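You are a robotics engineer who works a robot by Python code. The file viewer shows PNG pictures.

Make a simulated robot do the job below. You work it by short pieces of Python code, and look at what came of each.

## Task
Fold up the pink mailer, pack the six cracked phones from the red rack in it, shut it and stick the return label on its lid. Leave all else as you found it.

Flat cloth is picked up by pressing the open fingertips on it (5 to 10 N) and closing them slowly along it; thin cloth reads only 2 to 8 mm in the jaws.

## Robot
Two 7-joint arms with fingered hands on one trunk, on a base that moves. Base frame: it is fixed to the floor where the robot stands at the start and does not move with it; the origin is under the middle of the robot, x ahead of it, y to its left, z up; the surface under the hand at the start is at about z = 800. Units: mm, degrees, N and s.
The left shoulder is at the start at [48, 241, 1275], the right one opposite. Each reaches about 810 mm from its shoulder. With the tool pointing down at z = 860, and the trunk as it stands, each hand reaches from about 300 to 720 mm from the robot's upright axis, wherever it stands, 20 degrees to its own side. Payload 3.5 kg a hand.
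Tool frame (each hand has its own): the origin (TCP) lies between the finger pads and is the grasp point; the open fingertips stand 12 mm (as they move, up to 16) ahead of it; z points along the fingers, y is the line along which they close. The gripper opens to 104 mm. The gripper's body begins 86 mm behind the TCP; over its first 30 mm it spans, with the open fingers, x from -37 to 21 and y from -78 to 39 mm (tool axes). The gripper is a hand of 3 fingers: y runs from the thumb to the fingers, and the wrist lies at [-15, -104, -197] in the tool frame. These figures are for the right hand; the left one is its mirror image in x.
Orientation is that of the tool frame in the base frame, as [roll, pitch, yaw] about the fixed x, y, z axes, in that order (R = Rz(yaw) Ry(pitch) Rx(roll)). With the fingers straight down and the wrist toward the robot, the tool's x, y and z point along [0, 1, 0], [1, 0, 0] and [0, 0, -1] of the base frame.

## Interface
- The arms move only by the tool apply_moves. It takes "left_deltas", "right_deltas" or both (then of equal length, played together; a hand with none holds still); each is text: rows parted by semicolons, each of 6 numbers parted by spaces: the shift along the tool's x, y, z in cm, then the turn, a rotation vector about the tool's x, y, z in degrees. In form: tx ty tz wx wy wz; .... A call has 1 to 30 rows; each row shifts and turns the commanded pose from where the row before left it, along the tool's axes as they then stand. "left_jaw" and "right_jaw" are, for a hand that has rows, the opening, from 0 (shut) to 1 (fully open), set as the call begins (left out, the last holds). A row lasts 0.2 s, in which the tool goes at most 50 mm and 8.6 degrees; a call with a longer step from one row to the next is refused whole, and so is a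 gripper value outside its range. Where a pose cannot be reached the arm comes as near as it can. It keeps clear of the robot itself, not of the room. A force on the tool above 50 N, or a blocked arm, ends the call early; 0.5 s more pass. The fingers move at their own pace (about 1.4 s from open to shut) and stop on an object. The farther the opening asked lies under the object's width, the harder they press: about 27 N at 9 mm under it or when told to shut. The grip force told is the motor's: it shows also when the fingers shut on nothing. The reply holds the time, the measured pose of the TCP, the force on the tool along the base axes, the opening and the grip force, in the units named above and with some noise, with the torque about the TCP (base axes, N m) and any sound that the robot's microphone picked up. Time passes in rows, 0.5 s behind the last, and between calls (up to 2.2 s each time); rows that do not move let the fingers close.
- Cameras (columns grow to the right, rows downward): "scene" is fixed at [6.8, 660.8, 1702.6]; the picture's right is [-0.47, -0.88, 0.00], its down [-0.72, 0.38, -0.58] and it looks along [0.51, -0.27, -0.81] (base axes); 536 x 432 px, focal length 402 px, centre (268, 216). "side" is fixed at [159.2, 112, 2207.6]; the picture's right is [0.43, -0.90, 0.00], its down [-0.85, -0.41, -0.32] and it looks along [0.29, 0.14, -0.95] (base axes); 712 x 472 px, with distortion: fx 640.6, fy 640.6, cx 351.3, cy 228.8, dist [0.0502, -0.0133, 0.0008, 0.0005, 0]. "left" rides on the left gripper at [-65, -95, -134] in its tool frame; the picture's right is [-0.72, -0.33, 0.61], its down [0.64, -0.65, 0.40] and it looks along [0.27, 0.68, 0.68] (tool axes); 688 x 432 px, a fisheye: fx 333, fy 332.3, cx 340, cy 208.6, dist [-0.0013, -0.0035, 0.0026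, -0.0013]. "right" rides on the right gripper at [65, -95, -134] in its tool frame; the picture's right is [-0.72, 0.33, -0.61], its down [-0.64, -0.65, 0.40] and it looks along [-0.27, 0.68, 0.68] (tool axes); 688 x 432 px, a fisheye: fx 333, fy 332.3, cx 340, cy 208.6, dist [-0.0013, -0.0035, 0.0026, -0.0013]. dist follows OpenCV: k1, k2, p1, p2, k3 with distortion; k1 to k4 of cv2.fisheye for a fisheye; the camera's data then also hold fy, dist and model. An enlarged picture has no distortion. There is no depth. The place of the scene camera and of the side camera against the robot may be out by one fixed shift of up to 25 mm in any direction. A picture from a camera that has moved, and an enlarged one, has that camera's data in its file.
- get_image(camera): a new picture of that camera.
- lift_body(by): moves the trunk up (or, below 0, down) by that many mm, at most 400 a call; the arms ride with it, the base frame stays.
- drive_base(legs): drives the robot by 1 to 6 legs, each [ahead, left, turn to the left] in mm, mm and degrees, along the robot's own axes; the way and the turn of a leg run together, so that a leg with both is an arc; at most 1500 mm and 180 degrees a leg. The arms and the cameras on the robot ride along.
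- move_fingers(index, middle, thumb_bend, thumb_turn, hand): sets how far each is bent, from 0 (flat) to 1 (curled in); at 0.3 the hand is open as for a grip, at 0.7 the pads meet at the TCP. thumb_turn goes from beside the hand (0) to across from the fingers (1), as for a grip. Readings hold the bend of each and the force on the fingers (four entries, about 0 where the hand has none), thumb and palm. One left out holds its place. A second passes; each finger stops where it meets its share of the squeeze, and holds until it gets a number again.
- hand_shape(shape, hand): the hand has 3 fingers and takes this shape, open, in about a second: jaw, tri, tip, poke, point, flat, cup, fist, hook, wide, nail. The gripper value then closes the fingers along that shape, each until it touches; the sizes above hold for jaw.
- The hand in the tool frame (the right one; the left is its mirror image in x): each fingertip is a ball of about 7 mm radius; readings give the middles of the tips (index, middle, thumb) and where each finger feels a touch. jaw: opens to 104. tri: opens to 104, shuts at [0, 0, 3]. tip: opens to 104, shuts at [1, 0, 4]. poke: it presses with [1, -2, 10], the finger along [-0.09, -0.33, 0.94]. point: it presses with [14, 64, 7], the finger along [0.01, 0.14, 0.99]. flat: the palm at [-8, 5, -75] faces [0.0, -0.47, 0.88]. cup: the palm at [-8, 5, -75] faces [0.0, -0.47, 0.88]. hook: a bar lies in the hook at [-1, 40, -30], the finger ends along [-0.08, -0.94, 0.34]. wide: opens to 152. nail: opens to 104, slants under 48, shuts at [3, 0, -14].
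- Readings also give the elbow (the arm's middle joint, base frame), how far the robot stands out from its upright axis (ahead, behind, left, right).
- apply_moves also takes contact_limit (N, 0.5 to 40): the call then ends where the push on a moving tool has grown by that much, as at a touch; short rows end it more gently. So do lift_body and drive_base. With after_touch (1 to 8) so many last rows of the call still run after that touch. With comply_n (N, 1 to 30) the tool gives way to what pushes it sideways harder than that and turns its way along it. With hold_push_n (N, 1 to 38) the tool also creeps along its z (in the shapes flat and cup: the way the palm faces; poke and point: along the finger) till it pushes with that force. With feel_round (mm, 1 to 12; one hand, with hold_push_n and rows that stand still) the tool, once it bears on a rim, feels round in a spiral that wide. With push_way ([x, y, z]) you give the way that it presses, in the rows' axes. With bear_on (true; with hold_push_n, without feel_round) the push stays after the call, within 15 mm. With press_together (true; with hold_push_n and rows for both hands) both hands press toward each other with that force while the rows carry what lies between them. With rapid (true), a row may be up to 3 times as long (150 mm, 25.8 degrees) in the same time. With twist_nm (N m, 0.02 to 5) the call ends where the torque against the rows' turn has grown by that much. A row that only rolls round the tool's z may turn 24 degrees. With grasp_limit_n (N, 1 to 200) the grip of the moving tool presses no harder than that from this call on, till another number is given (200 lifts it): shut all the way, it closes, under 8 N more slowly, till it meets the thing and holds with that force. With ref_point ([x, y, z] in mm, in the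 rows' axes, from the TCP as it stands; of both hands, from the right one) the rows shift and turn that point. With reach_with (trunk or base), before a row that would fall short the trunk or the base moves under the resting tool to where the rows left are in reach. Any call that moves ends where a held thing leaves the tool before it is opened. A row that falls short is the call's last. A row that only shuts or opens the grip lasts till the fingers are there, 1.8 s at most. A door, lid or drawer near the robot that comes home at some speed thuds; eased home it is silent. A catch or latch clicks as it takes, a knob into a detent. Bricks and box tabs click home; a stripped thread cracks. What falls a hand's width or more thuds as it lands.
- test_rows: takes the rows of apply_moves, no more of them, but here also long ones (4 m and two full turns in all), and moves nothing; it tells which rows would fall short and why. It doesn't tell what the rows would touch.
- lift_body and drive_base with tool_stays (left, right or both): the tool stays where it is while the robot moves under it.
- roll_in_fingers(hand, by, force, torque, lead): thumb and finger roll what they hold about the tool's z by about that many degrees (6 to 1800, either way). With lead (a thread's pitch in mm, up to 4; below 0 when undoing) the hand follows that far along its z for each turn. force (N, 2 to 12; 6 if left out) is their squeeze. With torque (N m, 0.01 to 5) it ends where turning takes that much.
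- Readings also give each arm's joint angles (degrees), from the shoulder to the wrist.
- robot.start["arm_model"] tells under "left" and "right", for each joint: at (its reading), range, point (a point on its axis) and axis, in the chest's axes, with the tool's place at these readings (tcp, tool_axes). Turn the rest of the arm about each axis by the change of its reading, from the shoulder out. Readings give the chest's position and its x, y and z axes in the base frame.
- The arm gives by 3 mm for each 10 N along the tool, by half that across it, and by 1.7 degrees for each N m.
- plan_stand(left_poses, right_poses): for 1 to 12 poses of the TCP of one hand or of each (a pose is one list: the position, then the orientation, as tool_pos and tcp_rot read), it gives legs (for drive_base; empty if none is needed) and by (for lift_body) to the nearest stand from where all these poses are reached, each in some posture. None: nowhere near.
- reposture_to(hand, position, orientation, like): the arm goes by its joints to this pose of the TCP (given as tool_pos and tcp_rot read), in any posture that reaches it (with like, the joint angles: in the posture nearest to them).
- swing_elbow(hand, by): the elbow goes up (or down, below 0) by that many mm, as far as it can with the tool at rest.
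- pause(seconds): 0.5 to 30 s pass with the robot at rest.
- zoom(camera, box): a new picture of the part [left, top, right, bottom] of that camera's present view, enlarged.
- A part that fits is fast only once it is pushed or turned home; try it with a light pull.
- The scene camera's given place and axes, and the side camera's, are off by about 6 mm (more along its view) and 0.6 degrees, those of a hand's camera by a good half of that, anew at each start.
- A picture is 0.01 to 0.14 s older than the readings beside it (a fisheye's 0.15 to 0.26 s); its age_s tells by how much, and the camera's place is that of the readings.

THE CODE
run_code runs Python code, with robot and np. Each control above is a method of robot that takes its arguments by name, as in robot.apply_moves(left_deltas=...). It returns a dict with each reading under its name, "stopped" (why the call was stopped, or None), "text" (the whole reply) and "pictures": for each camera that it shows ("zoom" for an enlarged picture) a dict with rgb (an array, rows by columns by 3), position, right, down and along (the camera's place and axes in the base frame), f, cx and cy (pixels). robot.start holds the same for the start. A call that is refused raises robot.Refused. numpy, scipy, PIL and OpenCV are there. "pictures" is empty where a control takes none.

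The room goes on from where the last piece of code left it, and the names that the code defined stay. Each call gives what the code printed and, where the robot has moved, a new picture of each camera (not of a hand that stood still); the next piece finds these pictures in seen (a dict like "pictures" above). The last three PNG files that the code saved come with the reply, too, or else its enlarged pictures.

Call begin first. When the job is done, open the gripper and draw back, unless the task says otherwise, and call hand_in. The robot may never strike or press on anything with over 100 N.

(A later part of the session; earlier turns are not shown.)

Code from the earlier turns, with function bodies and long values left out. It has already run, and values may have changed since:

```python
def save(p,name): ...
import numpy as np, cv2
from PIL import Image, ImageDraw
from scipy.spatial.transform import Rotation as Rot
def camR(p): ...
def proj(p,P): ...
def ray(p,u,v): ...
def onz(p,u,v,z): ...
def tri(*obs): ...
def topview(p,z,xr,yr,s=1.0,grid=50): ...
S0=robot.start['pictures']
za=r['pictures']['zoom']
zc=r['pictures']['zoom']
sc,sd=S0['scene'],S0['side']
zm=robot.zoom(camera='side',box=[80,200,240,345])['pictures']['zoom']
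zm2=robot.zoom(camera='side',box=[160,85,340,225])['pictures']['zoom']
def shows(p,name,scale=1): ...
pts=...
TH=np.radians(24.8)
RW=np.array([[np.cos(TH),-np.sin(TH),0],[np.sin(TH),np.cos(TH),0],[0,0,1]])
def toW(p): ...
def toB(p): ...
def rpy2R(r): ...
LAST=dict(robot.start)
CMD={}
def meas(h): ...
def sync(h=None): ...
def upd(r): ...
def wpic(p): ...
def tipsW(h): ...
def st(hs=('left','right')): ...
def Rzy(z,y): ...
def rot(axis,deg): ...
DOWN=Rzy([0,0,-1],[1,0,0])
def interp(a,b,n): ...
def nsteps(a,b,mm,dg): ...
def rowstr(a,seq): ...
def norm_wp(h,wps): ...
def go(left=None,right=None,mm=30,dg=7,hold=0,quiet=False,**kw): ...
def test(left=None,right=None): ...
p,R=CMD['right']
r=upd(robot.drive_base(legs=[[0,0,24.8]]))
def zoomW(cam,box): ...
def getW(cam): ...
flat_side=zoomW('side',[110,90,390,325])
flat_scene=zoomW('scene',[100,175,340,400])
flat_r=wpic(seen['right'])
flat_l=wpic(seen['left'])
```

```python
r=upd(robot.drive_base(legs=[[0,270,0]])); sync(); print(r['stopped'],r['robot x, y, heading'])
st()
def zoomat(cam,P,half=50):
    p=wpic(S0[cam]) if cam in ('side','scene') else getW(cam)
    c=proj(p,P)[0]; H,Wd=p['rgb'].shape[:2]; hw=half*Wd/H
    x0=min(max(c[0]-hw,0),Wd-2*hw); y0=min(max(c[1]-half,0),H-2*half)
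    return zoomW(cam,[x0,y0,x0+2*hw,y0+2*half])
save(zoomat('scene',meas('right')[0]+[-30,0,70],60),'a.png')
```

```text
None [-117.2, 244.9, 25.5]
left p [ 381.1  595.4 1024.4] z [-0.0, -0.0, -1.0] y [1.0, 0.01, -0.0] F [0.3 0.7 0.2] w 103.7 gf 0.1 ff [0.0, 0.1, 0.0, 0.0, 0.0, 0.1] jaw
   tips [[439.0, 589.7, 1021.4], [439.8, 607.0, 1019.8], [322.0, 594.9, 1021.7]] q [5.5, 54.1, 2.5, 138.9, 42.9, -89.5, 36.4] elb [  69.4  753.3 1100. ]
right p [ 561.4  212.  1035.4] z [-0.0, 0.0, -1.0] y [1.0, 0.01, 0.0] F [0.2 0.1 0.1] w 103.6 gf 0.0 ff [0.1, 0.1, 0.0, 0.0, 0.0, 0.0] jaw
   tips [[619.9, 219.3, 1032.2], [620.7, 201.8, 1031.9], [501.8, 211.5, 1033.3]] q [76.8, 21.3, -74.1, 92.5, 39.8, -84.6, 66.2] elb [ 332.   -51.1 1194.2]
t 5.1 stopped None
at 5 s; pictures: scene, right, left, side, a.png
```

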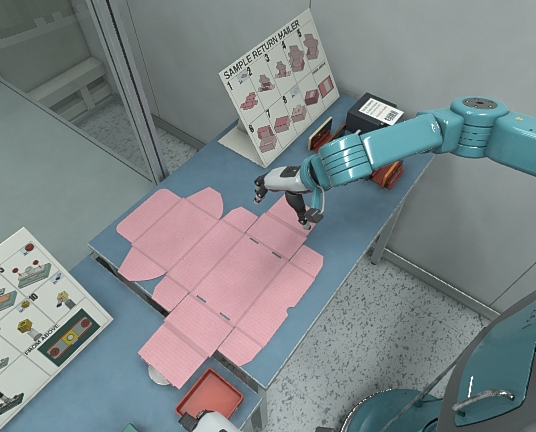

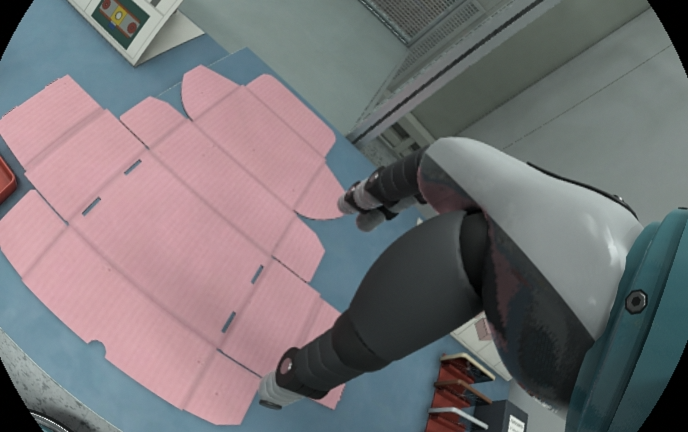

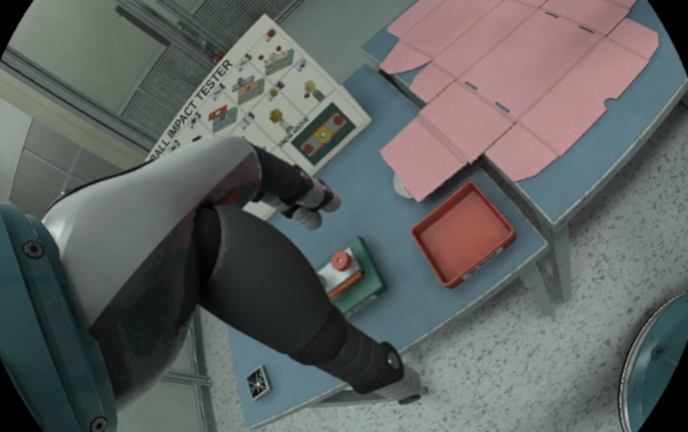

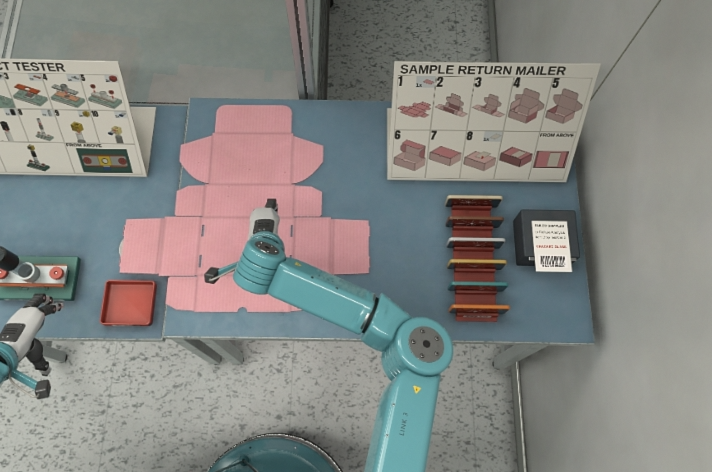

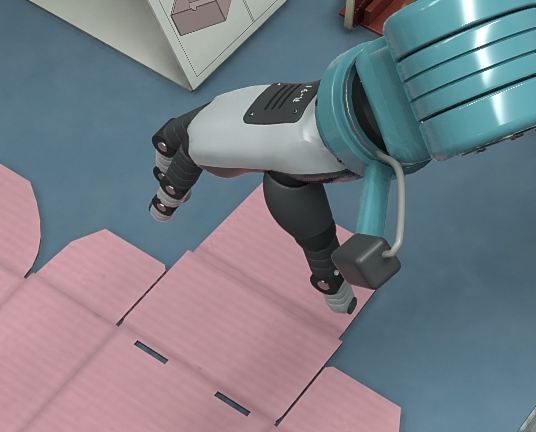

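```python
CAL=[('right',flat_r),('left',flat_l),('right',wpic(seen['right'])),('left',wpic(seen['left']))]
poses_r=[([560,150,930],rot('z',0)@DOWN),([520,200,950],rot('z',-35)@DOWN),([600,130,920],rot('z',40)@DOWN),([500,180,900],rot('v',-25)@DOWN),([480,30,1000],DOWN)]
for p,R in poses_r:
    r=go(right=(p,R),hold=2,quiet=True); print(r['stopped'],meas('right')[0]-p)
    CAL.append(('right',getW('right')))
poses_l=[([540,430,930],rot('z',0)@DOWN),([500,380,950],rot('z',35)@DOWN),([600,440,920],rot('z',-40)@DOWN),([500,400,900],rot('v',-25)@DOWN),([480,540,1000],DOWN)]
for p,R in poses_l:
    r=go(left=(p,R),hold=2,quiet=True); print(r['stopped'],meas('left')[0]-p)
    CAL.append(('left',getW('left')))
st()
def sheet(ps,name,cols=3,sc=0.6):
    ims=[cv2.resize(np.asarray(p['rgb'] if isinstance(p,dict) else p).astype(np.uint8),None,fx=sc,fy=sc,interpolation=cv2.INTER_AREA) for p in ps]
    h=max(i.shape[0] for i in ims); w=max(i.shape[1] for i in ims); rows=(len(ims)+cols-1)//cols
    S=np.zeros((rows*h,cols*w,3),np.uint8)
    for k,i in enumerate(ims): S[k//cols*h:k//cols*h+i.shape[0],k%cols*w:k%cols*w+i.shape[1]]=i
    Image.fromarray(S).save(name)
sheet([c[1] for c in CAL[4:]],'a.png')
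```

```text
None [-1.  -1.6 -0.4]
None [-2.  -1.4  0.7]
None [ 1.1 -0.4  0.4]
None [-0.6 -0.9  0.2]
None [-0.6 -0.   1.3]
None [-2.9 -0.3 -0.4]
None [-1.4 -1.   2.4]
None [-1.9 -1.7  0.4]
None [-1.5 -0.1  1.3]
None [ 0.5 -0.2  1.6]
left p [ 480.5  539.8 1001.6] z [-0.0, -0.0, -1.0] y [1.0, -0.0, -0.0] F [ 0.1 -0.7 -0.2] w 103.7 gf 0.1 ff [0.1, 0.1, 0.0, 0.0, 0.0, 0.1] jaw
   tips [[538.3, 533.2, 998.4], [539.4, 550.5, 996.8], [421.4, 540.3, 999.1]] q [27.3, 31.3, -13.6, 118.9, 26.3, -94.9, 24.8] elb [ 165.   660.8 1046.1]
right p [ 479.6   30.  1000.8] z [0.01, -0.0, -1.0] y [1.0, -0.0, 0.01] F [-0.4 -0.4 -0.2] w 104.0 gf 0.1 ff [0.1, 0.1, 0.0, 0.0, 0.1, 0.1] jaw
   tips [[538.2, 36.4, 997.9], [538.8, 18.9, 997.6], [420.0, 30.5, 998.4]] q [54.4, 55.9, -57.7, 121.2, 38.7, -78.9, 59.0] elb [ 208.4 -204.  1162.5]
t 25.5 stopped None
at 26 s; pictures: scene, right, left, side, a.png
```

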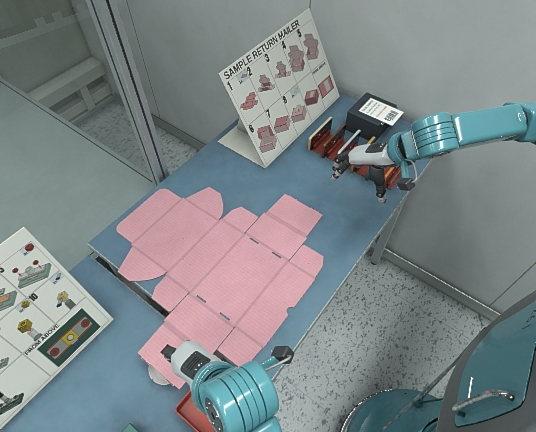

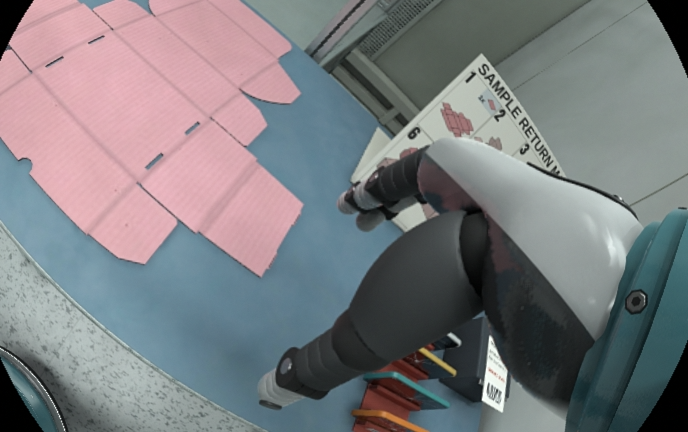

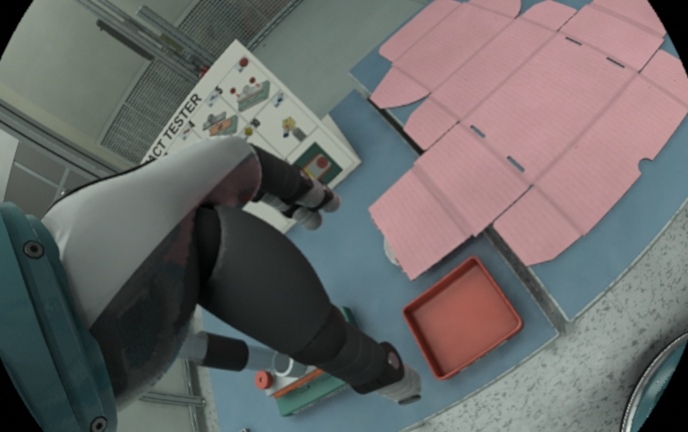

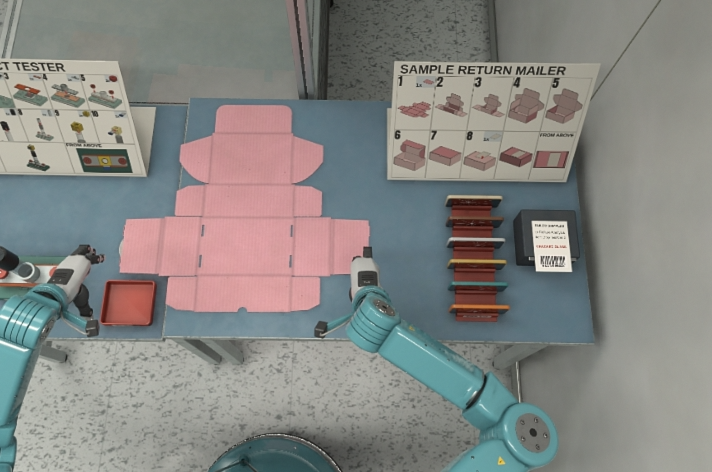

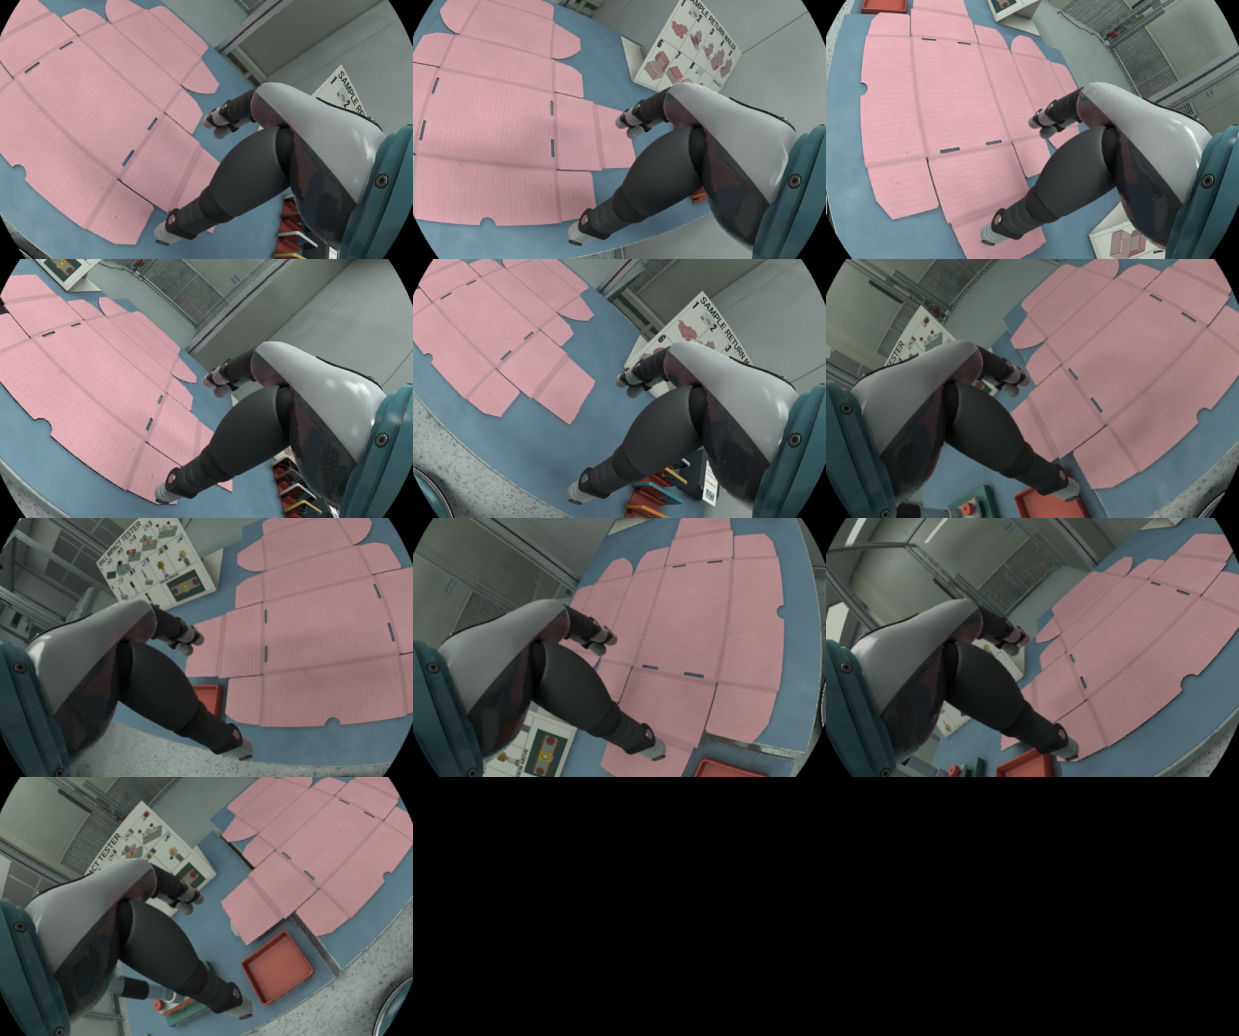

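```python
from scipy import ndimage, optimize
def rays(p,uv):
    fy=p.get('fy',p['f']); m=p.get('model'); x=(uv[:,0]-p['cx'])/p['f']; y=(uv[:,1]-p['cy'])/fy
    if m=='fisheye':
        td=np.hypot(x,y); th=td.copy(); k=p['dist']
        for i in range(10): th=td/(1+k[0]*th**2+k[1]*th**4+k[2]*th**6+k[3]*th**8)
        return np.stack([np.sin(th)*x/td,np.sin(th)*y/td,np.cos(th)],1)
    return np.stack([x,y,np.ones_like(x)],1)
def pinkness(rgb):
    a=np.asarray(rgb).astype(np.float32); return a[...,0]-0.5*(a[...,1]+a[...,2])
def edgepts(p,step=3):
    a=np.asarray(p['rgb']).astype(np.float32); k=pinkness(a); Rr=cv2.GaussianBlur(a[...,0],(0,0),0.7)
    pk=(k>18)&(a[...,2]>0.93*a[...,1])&(a[...,0]>110)&(a[...,1]>0.6*a[...,0])
    lab,n=ndimage.label(pk); big=lab==(np.argmax(np.bincount(lab.ravel())[1:])+1)
    cs,_=cv2.findContours(big.astype(np.uint8),cv2.RETR_LIST,cv2.CHAIN_APPROX_NONE)
    sm=cv2.GaussianBlur(big.astype(np.float32),(0,0),1.5); gy,gx=np.gradient(sm); out=[]
    for c in cs:
        for x,y in c[::step,0]:
            if x<6 or y<6 or x>a.shape[1]-7 or y>a.shape[0]-7: continue
            g=np.array([gx[y,x],gy[y,x]]); 
            if np.linalg.norm(g)<0.1: continue
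            g/=np.linalg.norm(g); xo,yo=int(round(x-4*g[0])),int(round(y-4*g[1]))
            o=a[yo,xo]
            if not(o[2]>o[0]+15 and o[2]>70): continue
            t=np.linspace(-4,4,33); v=ndimage.map_coordinates(Rr,[y+t*g[1],x+t*g[0]],order=1)
            mid=(v[0]+v[-1])/2; i=np.where(v<mid)[0]
            if len(i)==0 or i[-1]==32: continue
            i=i[-1]; tt=t[i]+(mid-v[i])/(v[i+1]-v[i])*0.25
            out.append([x+tt*g[0],y+tt*g[1]])
    return np.array(out),big
flat_side=zoomW('side',[110,90,390,325])
def corr(p,x):
    q=dict(p); C=camR(p); dR=Rot.from_rotvec(np.radians(x[3:6])).as_matrix()
    q['position']=p['position']+x[:3]@C; C2=dR.T@C
    q['right'],q['down'],q['along']=C2; return q
e0,big0=edgepts(flat_side,1)
from scipy.spatial import cKDTree
tree=cKDTree(e0)
nrm=[]
for q in e0:
    nb=e0[tree.query(q,7)[1]]; u_,s_,vt=np.linalg.svd(nb-nb.mean(0)); nrm.append(vt[1])
nrm=np.array(nrm)
OBS=[(n,p,rays(p,edgepts(p)[0])) for n,p in CAL+[('scene',flat_scene)]]
print([len(o[2]) for o in OBS],len(e0))
IDX={'left':0,'right':6,'side':12,'scene':18}
def resid(x,full=False):
    z0=x[24]; sdc=corr(flat_side,x[12:18]); out=[]
    for n,p,d in OBS:
        q=corr(p,x[IDX[n]:IDX[n]+6]); D=d@camR(q); P=q['position']+D*((z0-q['position'][2])/D[:,2])[:,None]
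        uv=proj(sdc,P); dd,i=tree.query(uv); r=((uv-e0[i])*nrm[i]).sum(1)
        w=np.clip(300/np.linalg.norm(P-q['position'],axis=1),0,1) if n!='scene' else 1
        out.append(np.where(dd<25,r,0)*w)
    if full: return out
    pri=np.concatenate([x[0:3]/3,x[3:6]/.35,x[6:9]/3,x[9:12]/.35,x[12:15]/15,x[15:18]/.6,x[18:21]/15,x[21:24]/.6])*2
    return np.concatenate(out+[pri])
x=np.zeros(25); x[24]=803
for fs in (6,2,0.7):
    s=optimize.least_squares(resid,x,loss='cauchy',f_scale=fs,x_scale=np.array(([1]*3+[.1]*3)*4+[1])); x=s.x
    print(np.round(x,2).tolist(),[round(float(np.median(np.abs(o))),2) for o in resid(x,True)])
```

```text
[198, 215, 338, 125, 316, 327, 348, 252, 225, 287, 274, 276, 247, 175, 370] 1552
[3.6, -15.8, 37.0, -0.3, -0.05, 1.6, 32.1, -4.8, 41.17, 0.83, -0.63, -1.41, -364.15, 60.64, -144.95, 1.52, 13.23, -0.27, 19.93, 338.0, 68.6, 15.36, -5.74, 6.51, 788.57] [3.52, 0.0, 1.78, 0.12, 2.21, 1.4, 0.0, 0.0, 1.25, 0.09, 0.0, 0.0, 0.0, 0.97, 0.0]
[3.6, -15.8, 37.0, -0.3, -0.05, 1.6, 32.1, -4.8, 41.17, 0.83, -0.63, -1.41, -364.15, 60.64, -144.95, 1.52, 13.23, -0.27, 19.93, 338.0, 68.6, 15.36, -5.74, 6.51, 788.57] [3.52, 0.0, 1.78, 0.12, 2.21, 1.4, 0.0, 0.0, 1.25, 0.09, 0.0, 0.0, 0.0, 0.97, 0.0]
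[3.6, -15.8, 37.0, -0.3, -0.05, 1.6, 32.1, -4.8, 41.17, 0.83, -0.63, -1.41, -364.15, 60.64, -144.95, 1.52, 13.23, -0.27, 19.93, 338.0, 68.6, 15.36, -5.74, 6.51, 788.57] [3.52, 0.0, 1.78, 0.12, 2.21, 1.4, 0.0, 0.0, 1.25, 0.09, 0.0, 0.0, 0.0, 0.97, 0.0]
at 26 s; pictures: 045_zoom.png
```

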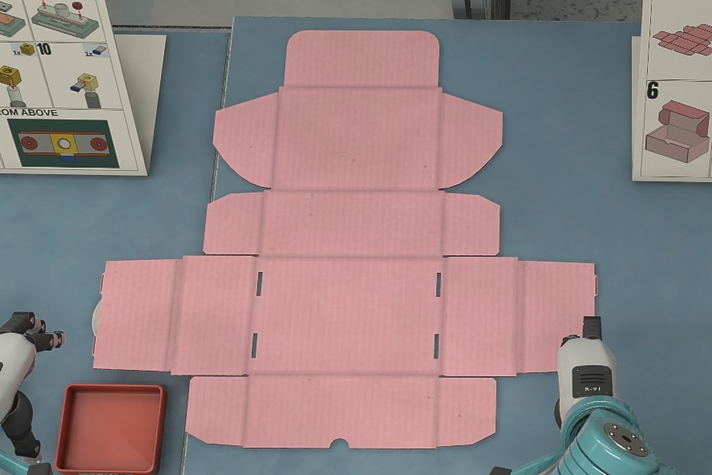

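```python
def mapped(x):
    z0=x[24]; sdc=corr(flat_side,x[12:18]); out=[]
    for n,p,d in OBS:
        q=corr(p,x[IDX[n]:IDX[n]+6]); D=d@camR(q); P=q['position']+D*((z0-q['position'][2])/D[:,2])[:,None]
        out.append((proj(sdc,P),np.clip(300/np.linalg.norm(P-q['position'],axis=1),0,1) if n!='scene' else np.ones(len(P))))
    return out
x=np.zeros(25); x[24]=803
for sg in (15,10,8,6,4,3,2,1.5,1.2,1,1):
    M=[]
    for uv,w in mapped(x):
        dd,i=tree.query(uv); M.append((i,w/np.sqrt(1+(dd/sg)**2)*(dd<4*sg)))
    def f(x):
        o=[((uv-e0[i])*nrm[i]).sum(1)*w for (uv,_),(i,w) in zip(mapped(x),M)]
        pri=np.concatenate([x[0:3]/3,x[3:6]/.35,x[6:9]/3,x[9:12]/.35,x[12:15]/15,x[15:18]/.6,x[18:21]/15,x[21:24]/.6])*3
        return np.concatenate(o+[pri])
    x=optimize.least_squares(f,x,max_nfev=10).x
print(np.round(x,2).tolist(),[round(float(np.median(tree.query(uv)[0])),2) for uv,w in mapped(x)])
XC={n:x[i:i+6].copy() for n,i in IDX.items()}
```

```text
[-5.19, -2.29, 4.18, 0.04, 0.15, 0.02, 4.95, -3.53, 5.44, 0.25, 0.37, -0.02, -10.22, 1.8, -6.72, -0.03, 0.05, -0.09, -9.9, 11.8, -5.74, 0.31, -0.4, 0.25, 804.0] [0.9, 1.24, 1.19, 1.56, 0.95, 0.67, 0.5, 1.02, 0.99, 0.78, 0.5, 1.13, 0.53, 0.93, 0.31]
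at 26 s; pictures: none, as the robot has not moved
```

```python
def C(n,p): return corr(p,XC[n])
def pic(n): return C(n,getW(n))
def zo(n,box): return C(n,zoomW(n,box))
def sn(n): return C(n,wpic(seen[n]))
def mark(p,pts,scale=1,col=(0,255,0),rad=2,lines=None,im=None):
    if im is None:
        im=Image.fromarray(np.asarray(p['rgb']).astype(np.uint8))
        if scale!=1: im=im.resize((int(im.size[0]*scale),int(im.size[1]*scale)),Image.BICUBIC)
    d=ImageDraw.Draw(im)
    if pts is not None and len(pts):
        for u,v in (proj(p,pts)+0.5)*scale-0.5: d.ellipse([u-rad,v-rad,u+rad,v+rad],outline=col)
    for L in (lines or []):
        L=np.asarray(L,float); P=np.concatenate([np.linspace(L[i],L[i+1],8) for i in range(len(L)-1)])
        d.line([tuple(q) for q in (proj(p,P)+0.5)*scale-0.5],fill=col)
    return im
ims=[]
for h in ('left','right'):
    z=zoomW(h,[200,130,480,425])
    im=mark(z,tipsW(h),col=(255,0,0),rad=3); ims.append(np.array(mark(C(h,z),tipsW(h),im=im,rad=3)))
sheet(ims,'a.png',2,1.0)
ims=[]
for n in ('side','scene'):
  for h in ('left','right'):
    z=zoomat(n,meas(h)[0]+[0,0,10],40)
    im=mark(z,tipsW(h),col=(255,0,0),rad=3); ims.append(np.array(mark(C(n,z),tipsW(h),im=im,rad=3)))
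sheet(ims,'b.png',2,0.9)
```

```text
at 26 s; pictures: a.png, b.png
```

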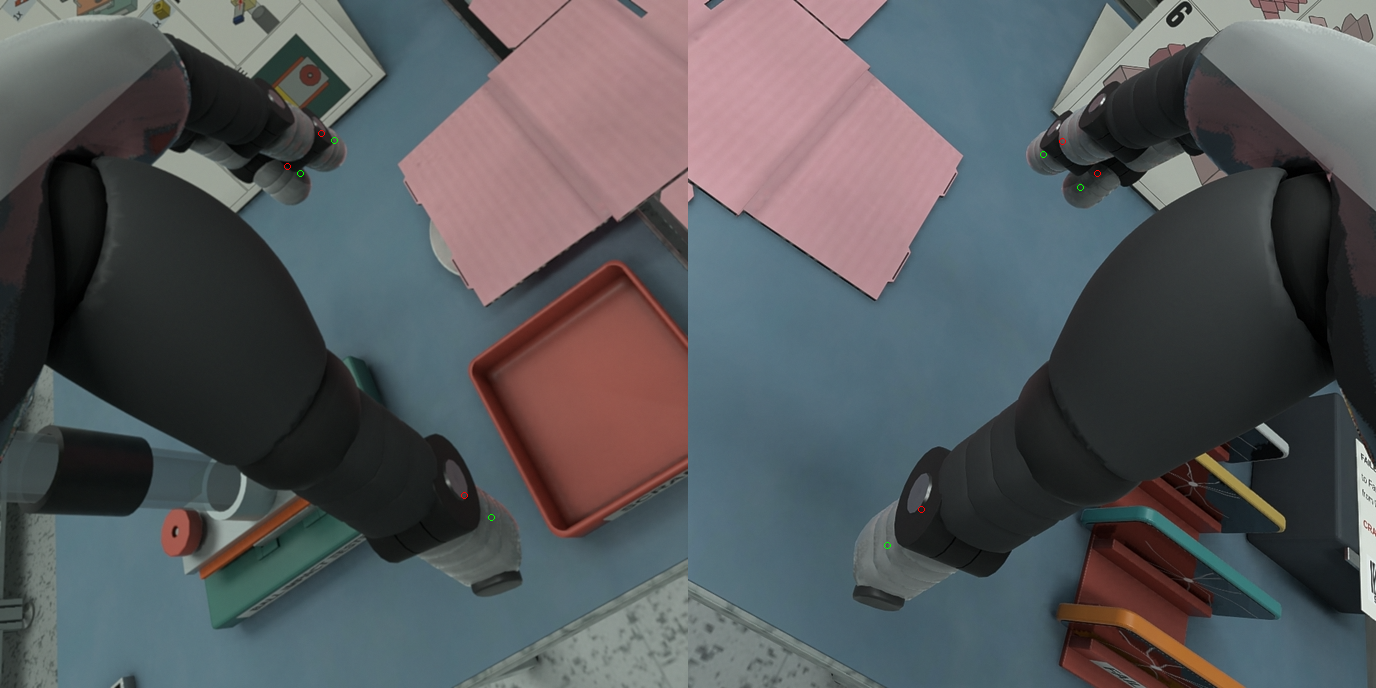

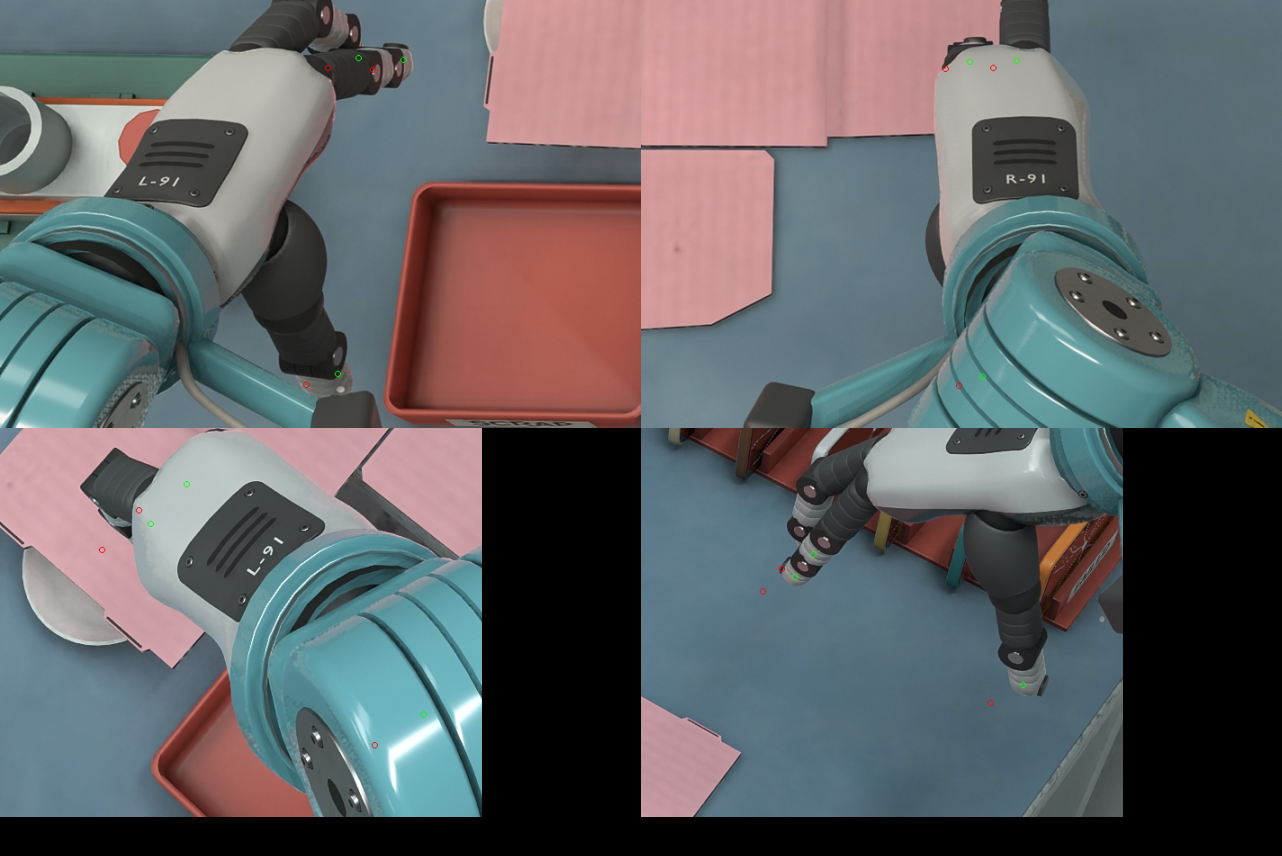

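```python
fs=C('side',flat_side)
topview(fs,803,(400,1020),(-40,600),1.6,50).save('a.png')
def touch(h,d,lim=3,mm=4,**kw):
    p,R=CMD[h]; r=go(**{h:(p+np.asarray(d,float),None)},mm=mm,contact_limit=lim,**kw); return r
go(right=([490,60,840],DOWN),right_jaw=0.05,hold=2)
r=touch('right',[0,0,-35],2,2); st('right')
go(right=(CMD['right'][0]+[0,0,30],DOWN))
go(right=([620,250,835],DOWN))
r=touch('right',[0,0,-30],2,2); st('right')
print(r['text'])
go(right=(CMD['right'][0]+[0,0,20],DOWN))
```

```text
>> right joints allow a turn about the tool's z of: [150.0, -50.0]
>> right joints allow a turn about the tool's z of: [130.0, -40.0] | stopped in row 17 (right hand): the force on the tool changed by as much as was asked; the commanded pose now lies on the row's line, as far along as the tool got
right p [489.6  60.5 811.8] z [0.0, -0.0, -1.0] y [1.0, -0.0, 0.0] F [ 0.2  0.8 -1.1] w 5.5 gf 0.1 ff [0.0, 0.1, 0.0, 0.1, 0.2, 0.1] jaw
   tips [[498.4, 66.4, 807.9], [498.9, 49.7, 808.6], [478.0, 60.0, 808.7]] q [39.7, 41.8, -66.5, 96.6, 15.8, -58.2, 64.1] elb [ 200.1 -150.8 1084.5]
t 31.4 stopped stopped in row 17 (right hand): the force on the tool changed by as much as was asked; the commanded pose now lies on the row's line, as far along as the tool got
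>> right joints allow a turn about the tool's z of: [150.0, -140.0]
>> right joints allow a turn about the tool's z of: [20.0, -30.0]
>> right joints allow a turn about the tool's z of: [10.0, -20.0] | stopped in row 12 (right hand): the force on the tool changed by as much as was asked; the commanded pose now lies on the row's line, as far along as the tool got
right p [619.3 249.2 815.6] z [-0.0, -0.0, -1.0] y [1.0, -0.0, -0.0] F [ 0.2 -0.8  0.1] w 6.4 gf 0.1 ff [0.0, 0.0, 0.1, 0.1, 0.4, 0.0] jaw
   tips [[629.1, 255.3, 811.4], [628.5, 238.4, 812.3], [607.6, 248.8, 812.5]] q [62.9, -5.3, -81.2, 31.7, 29.5, -45.0, 59.2] elb [ 304.2   86.8 1124. ]
t 37.0 stopped stopped in row 12 (right hand): the force on the tool changed by as much as was asked; the commanded pose now lies on the row's line, as far along as the tool got
clock: 37.0
left_tool_pos: [209.7, 691.6, 1001.4]
left_tcp_rot: [-179.9, 0.0, 114.7]
left_force: [0.1, -0.4, -0.4]
left_torque: [-0.02, -0.01, 0.02]
left_gripper_width: 103.7
left_gripper_force: 0.0
left_shape: jaw
left_bend: [0.3, 0.3, 0.3, 0.97]
left_finger forces: [0.1, 0.0, 0.1, 0.0, 0.1, 0.0]
left_fingertips: [[-6.5, 57.8, 3.0], [10.8, 58.9, 4.6], [0.4, -59.1, 2.7]]
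left_joint angles: [27.2, 31.3, -13.7, 118.9, 26.2, -94.9, 24.8]
left_elbow: [-127.2, 671.8, 1045.6]
right_tool_pos: [457.6, 486.0, 815.6]
right_tcp_rot: [-179.9, 0.1, 114.7]
right_force: [0.5, -0.6, 0.1]
right_torque: [-0.02, 0.03, -0.01]
right_gripper_width: 6.4
right_gripper_force: 0.1
right_shape: jaw
right_bend: [0.68, 0.68, 0.67, 1.0]
right_finger forces: [0.0, 0.0, 0.1, 0.1, 0.4, 0.0]
right_fingertips: [[6.1, 9.8, 4.2], [-10.8, 9.3, 3.3], [-0.5, -11.6, 3.1]]
right_touch: [-, -, [3.9, -14.3, 11.1]]
right_joint angles: [62.9, -5.3, -81.2, 31.7, 29.5, -45.0, 59.2]
right_elbow: [239.7, 206.4, 1124.0]
right joints allow a turn about the tool's z of: [10.0, -20.0]
trunk travel left (down, up): [-370.0, 384.0]
robot x, y, heading: [-117.4, 245.4, 25.5]
stands out: [672.0, 240.0, 463.0, 298.0]
chest position: [-90.3, 255.2, 1275.9]
chest axes: [[0.8998, 0.4293, -0.078], [-0.4306, 0.9025, 0.0], [0.0704, 0.0336, 0.997]]
stopped in row 12 (right hand): the force on the tool changed by as much as was asked; the commanded pose now lies on the row's line, as far along as the tool got
>> right joints allow a turn about the tool's z of: [20.0, -30.0]
at 38 s; pictures: scene, right, side, a.png
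```

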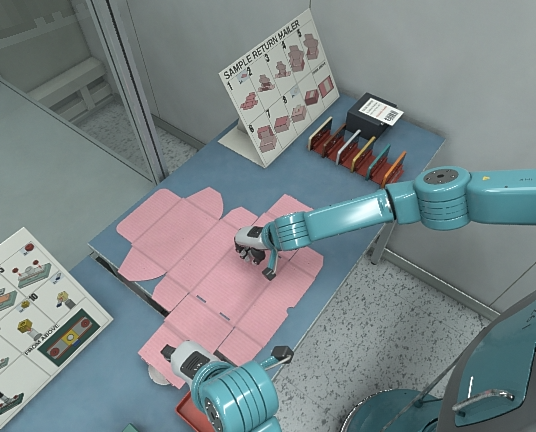

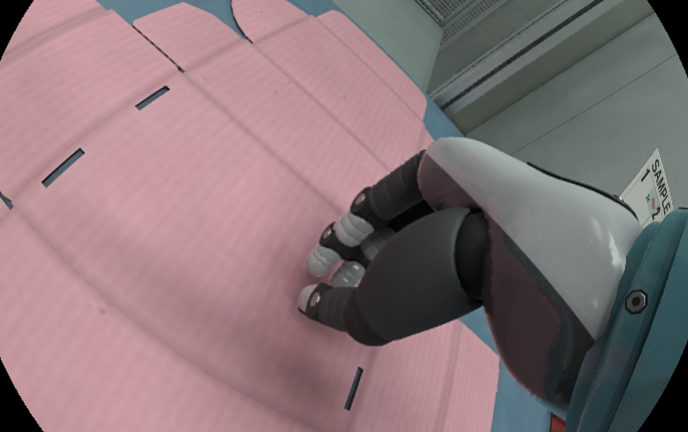

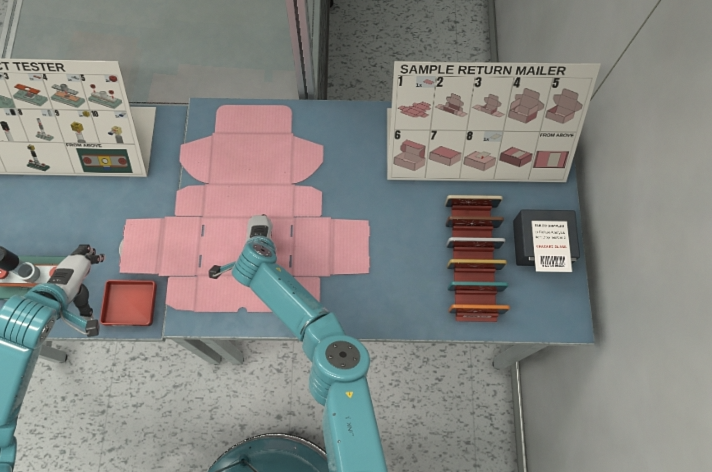

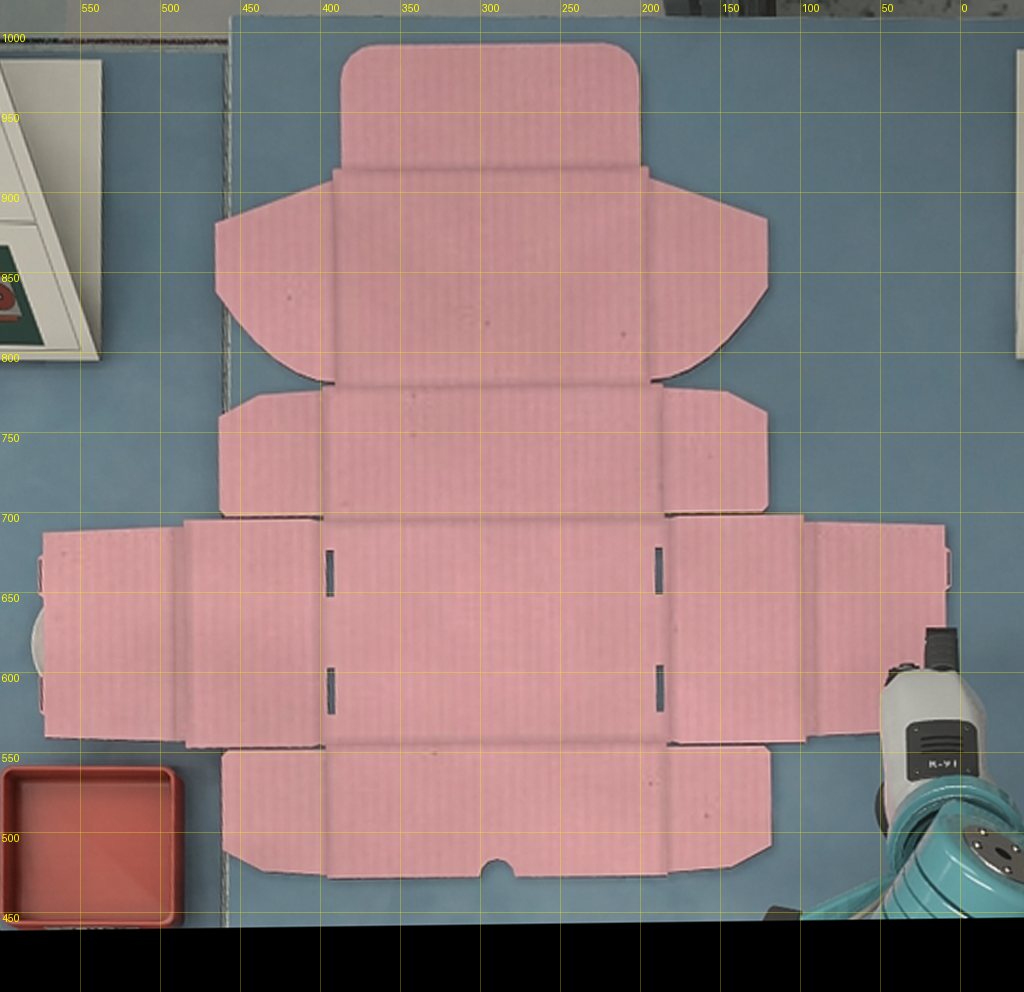

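```python
_go=go
def go(*a,**k):
    import io,contextlib,re
    b=io.StringIO()
    with contextlib.redirect_stdout(b): r=_go(*a,**k)
    s=re.sub(r"(left|right) joints allow a turn about the tool's z of: \[[^\]]*\]( \| )?","",b.getvalue())
    s=s.replace('; the commanded pose now lies on the row\'s line, as far along as the tool got','')
    s='\n'.join(l for l in s.split('\n') if l.strip() not in ('','>>'))
    if s: print(s)
    return r
go(right=([600,250,960],DOWN))
r=upd(robot.lift_body(by=-80)); sync(); print(r['stopped'],r['chest position'],r['chest axes'])
st()
go(right=([625,285,835],DOWN),right_jaw=0.7,hold=2)
r=touch('right',[0,0,-25],3,2); st('right')
```

```text
None [-72.3, 263.9, 1197.0] [[0.8944, 0.4267, -0.1344], [-0.4306, 0.9025, 0.0], [0.1213, 0.0578, 0.9909]]
left p [479.1 541.  921.9] z [0.0, -0.0, -1.0] y [1.0, -0.01, 0.0] F [0.1 0.2 0.6] w 103.7 gf 0.1 ff [0.1, 0.0, 0.1, 0.0, 0.0, 0.0] jaw
   tips [[536.9, 534.2, 919.0], [538.1, 551.5, 917.4], [420.0, 541.7, 919.1]] q [27.4, 32.7, -12.5, 123.9, 26.7, -96.3, 26.4] elb [175.4 666.3 961.5]
right p [600.3 250.6 880.6] z [-0.01, 0.0, -1.0] y [1.0, 0.01, -0.01] F [0.4 1.3 0.4] w 6.5 gf 0.1 ff [0.1, 0.0, 0.0, 0.0, 0.1, 0.0] jaw
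   tips [[610.0, 256.8, 876.4], [609.6, 239.9, 877.2], [590.1, 250.5, 877.3]] q [56.4, 2.7, -47.8, 77.3, 10.5, -83.7, 46.1] elb [ 307.2   39.8 1008.9]
t 40.6 stopped None
>> stopped in row 13 (right hand): the force on the tool changed by as much as was asked
right p [626.4 283.5 815.9] z [0.0, -0.0, -1.0] y [1.0, -0.01, 0.0] F [0.1 0.9 0.8] w 72.2 gf 0.0 ff [0.1, 1.0, 0.0, 0.0, 0.0, 0.0] jaw
   tips [[670.9, 289.5, 812.1], [669.7, 272.3, 811.6], [583.0, 283.7, 813.6]] q [66.0, -1.5, -69.1, 54.1, 20.7, -65.4, 59.4] elb [ 330.1   67.8 1044.6]
t 44.8 stopped stopped in row 13 (right hand): the force on the tool changed by as much as was asked; the commanded pose now lies on the row's line, as far along as the tool got
at 45 s; pictures: scene, right, left, side
```

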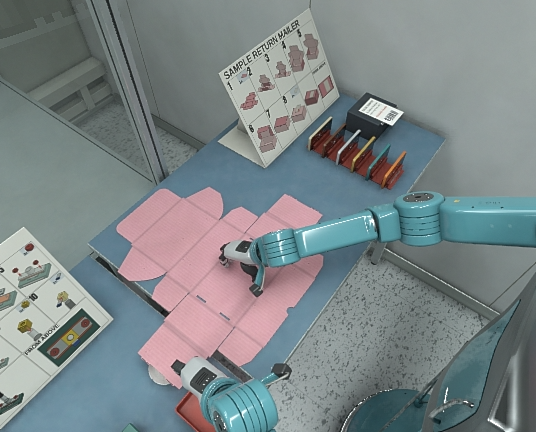

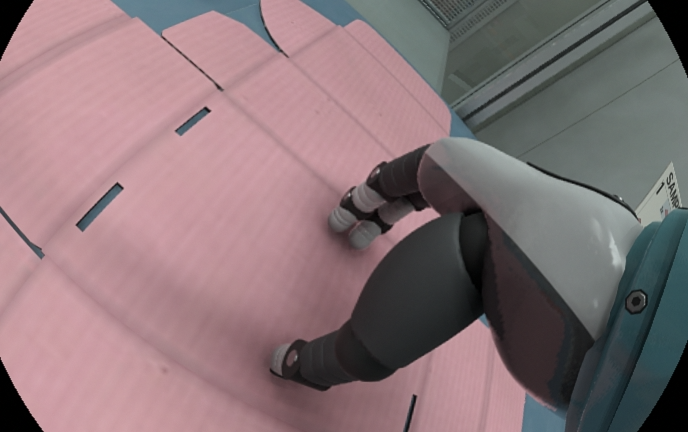

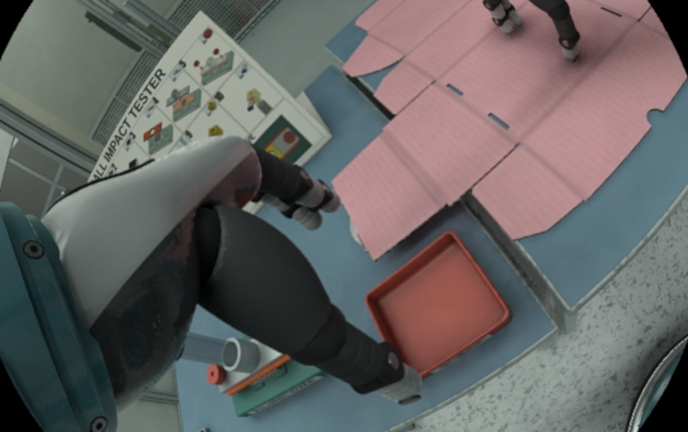

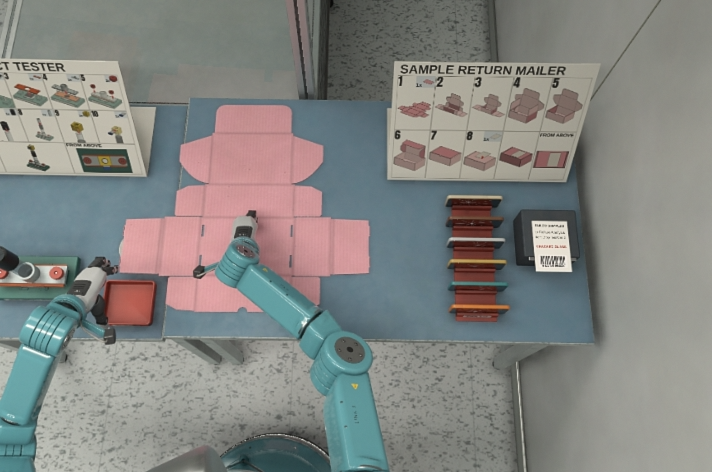

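```python
zA=zo('left',[320,140,540,340]); save(zA,'a.png')
zaC=C('scene',wpic(za)); zmC=C('side',wpic(zm))
pts={'tray far right rim':((zaC,313,238),(zmC,340,266)),'tray far left rim':((zaC,209,363),(zmC,182,264)),
     'flap far left corner':((zaC,94,191),(zmC,245,63)),
     'flap near left corner':((zaC,220,302),(zmC,224,237)),
     'slot near':((zaC,358,81),(zmC,486,200)),'ear near L':((zaC,339,182),(zmC,381,255))}
for k,v in pts.items(): print(k,tri(*v))
print(onz(C('side',wpic(sd)),300,339.5,800),onz(C('side',wpic(sd)),200,338,800))
```

```text
tray far right rim (array([545.4, 497.2, 775.3]), [0.9329081678870776, 0.9329081678871769])
tray far left rim (array([542.6, 603.5, 787.8]), [0.6276157382763694, 0.6276157382765069])
flap far left corner (array([686.4, 572.4, 803.6]), [0.3917407768635861, 0.3917407768635947])
flap near left corner (array([559.2, 571.4, 802.5]), [0.041703806763557186, 0.041703806763390174])
slot near (array([588.3, 392.5, 801.5]), [0.1574972130909218, 0.15749721309106837])
ear near L (array([547. , 460.2, 806.3]), [0.18121213916279552, 0.18121213916292828])
[412.8 158.7 800. ] [413.9 378.  800. ]
at 45 s; pictures: a.png
```

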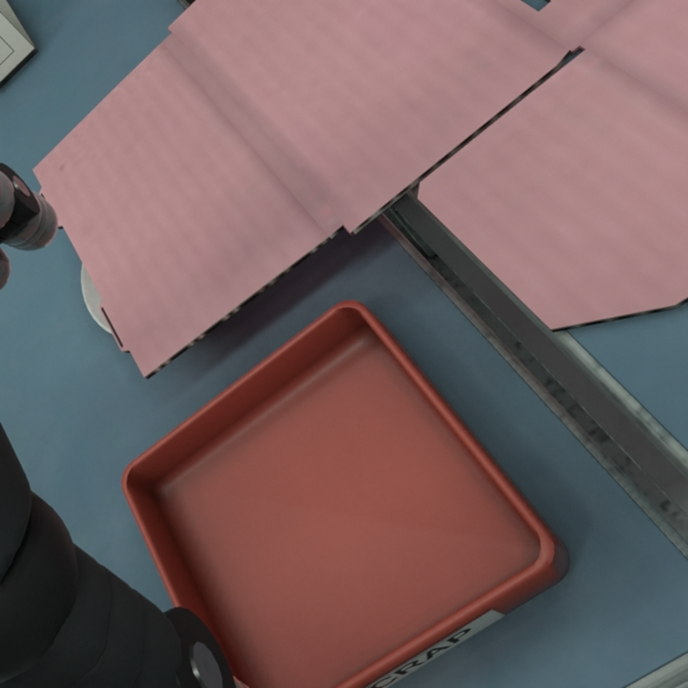

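```python
go(right=(CMD['right'][0],DOWN),hold=4,hold_push_n=6); st('right')
p=CMD['right'][0]
go(right=(p+[-105,3,0],DOWN),mm=8,hold_push_n=6); st('right')
def top(name='a.png',z=803,xr=(330,930),yr=(-40,620),s=1.4,cam='side'):
    p=C(cam,wpic(S0[cam])); c=proj(p,[[xr[i],yr[j],z] for i in (0,1) for j in (0,1)])
    H,Wd=p['rgb'].shape[:2]
    q=zo(cam,[max(c[:,0].min(),0),max(c[:,1].min(),0),min(c[:,0].max(),Wd),min(c[:,1].max(),H)])
    topview(q,z,xr,yr,s,50).save(name); return q
top();
```

```text
right p [626.4 283.6 815.8] z [0.01, 0.01, -1.0] y [1.0, 0.0, 0.01] F [-1.7 -1.2  5.5] w 72.1 gf 0.0 ff [0.0, 4.9, 0.1, 0.0, 0.7, 0.1] jaw
   tips [[670.9, 290.0, 812.3], [669.9, 272.8, 811.6], [583.0, 283.5, 813.3]] q [65.8, -1.1, -69.0, 54.5, 20.7, -64.8, 59.1] elb [ 329.4   65.4 1044.1]
t 46.0 stopped None
right p [523.2 288.  814.2] z [0.01, -0.0, -1.0] y [1.0, 0.0, 0.01] F [2.4 0.7 4.1] w 72.4 gf 0.0 ff [0.0, 4.7, 0.0, 0.1, 0.0, 0.0] jaw
   tips [[566.2, 294.9, 811.1], [567.4, 276.5, 810.1], [478.4, 287.8, 810.7]] q [56.1, 8.0, -71.3, 86.6, 13.1, -83.4, 69.7] elb [300.9  20.1 999.5]
t 49.3 stopped None
at 49 s; pictures: scene, right, side, a.png
```

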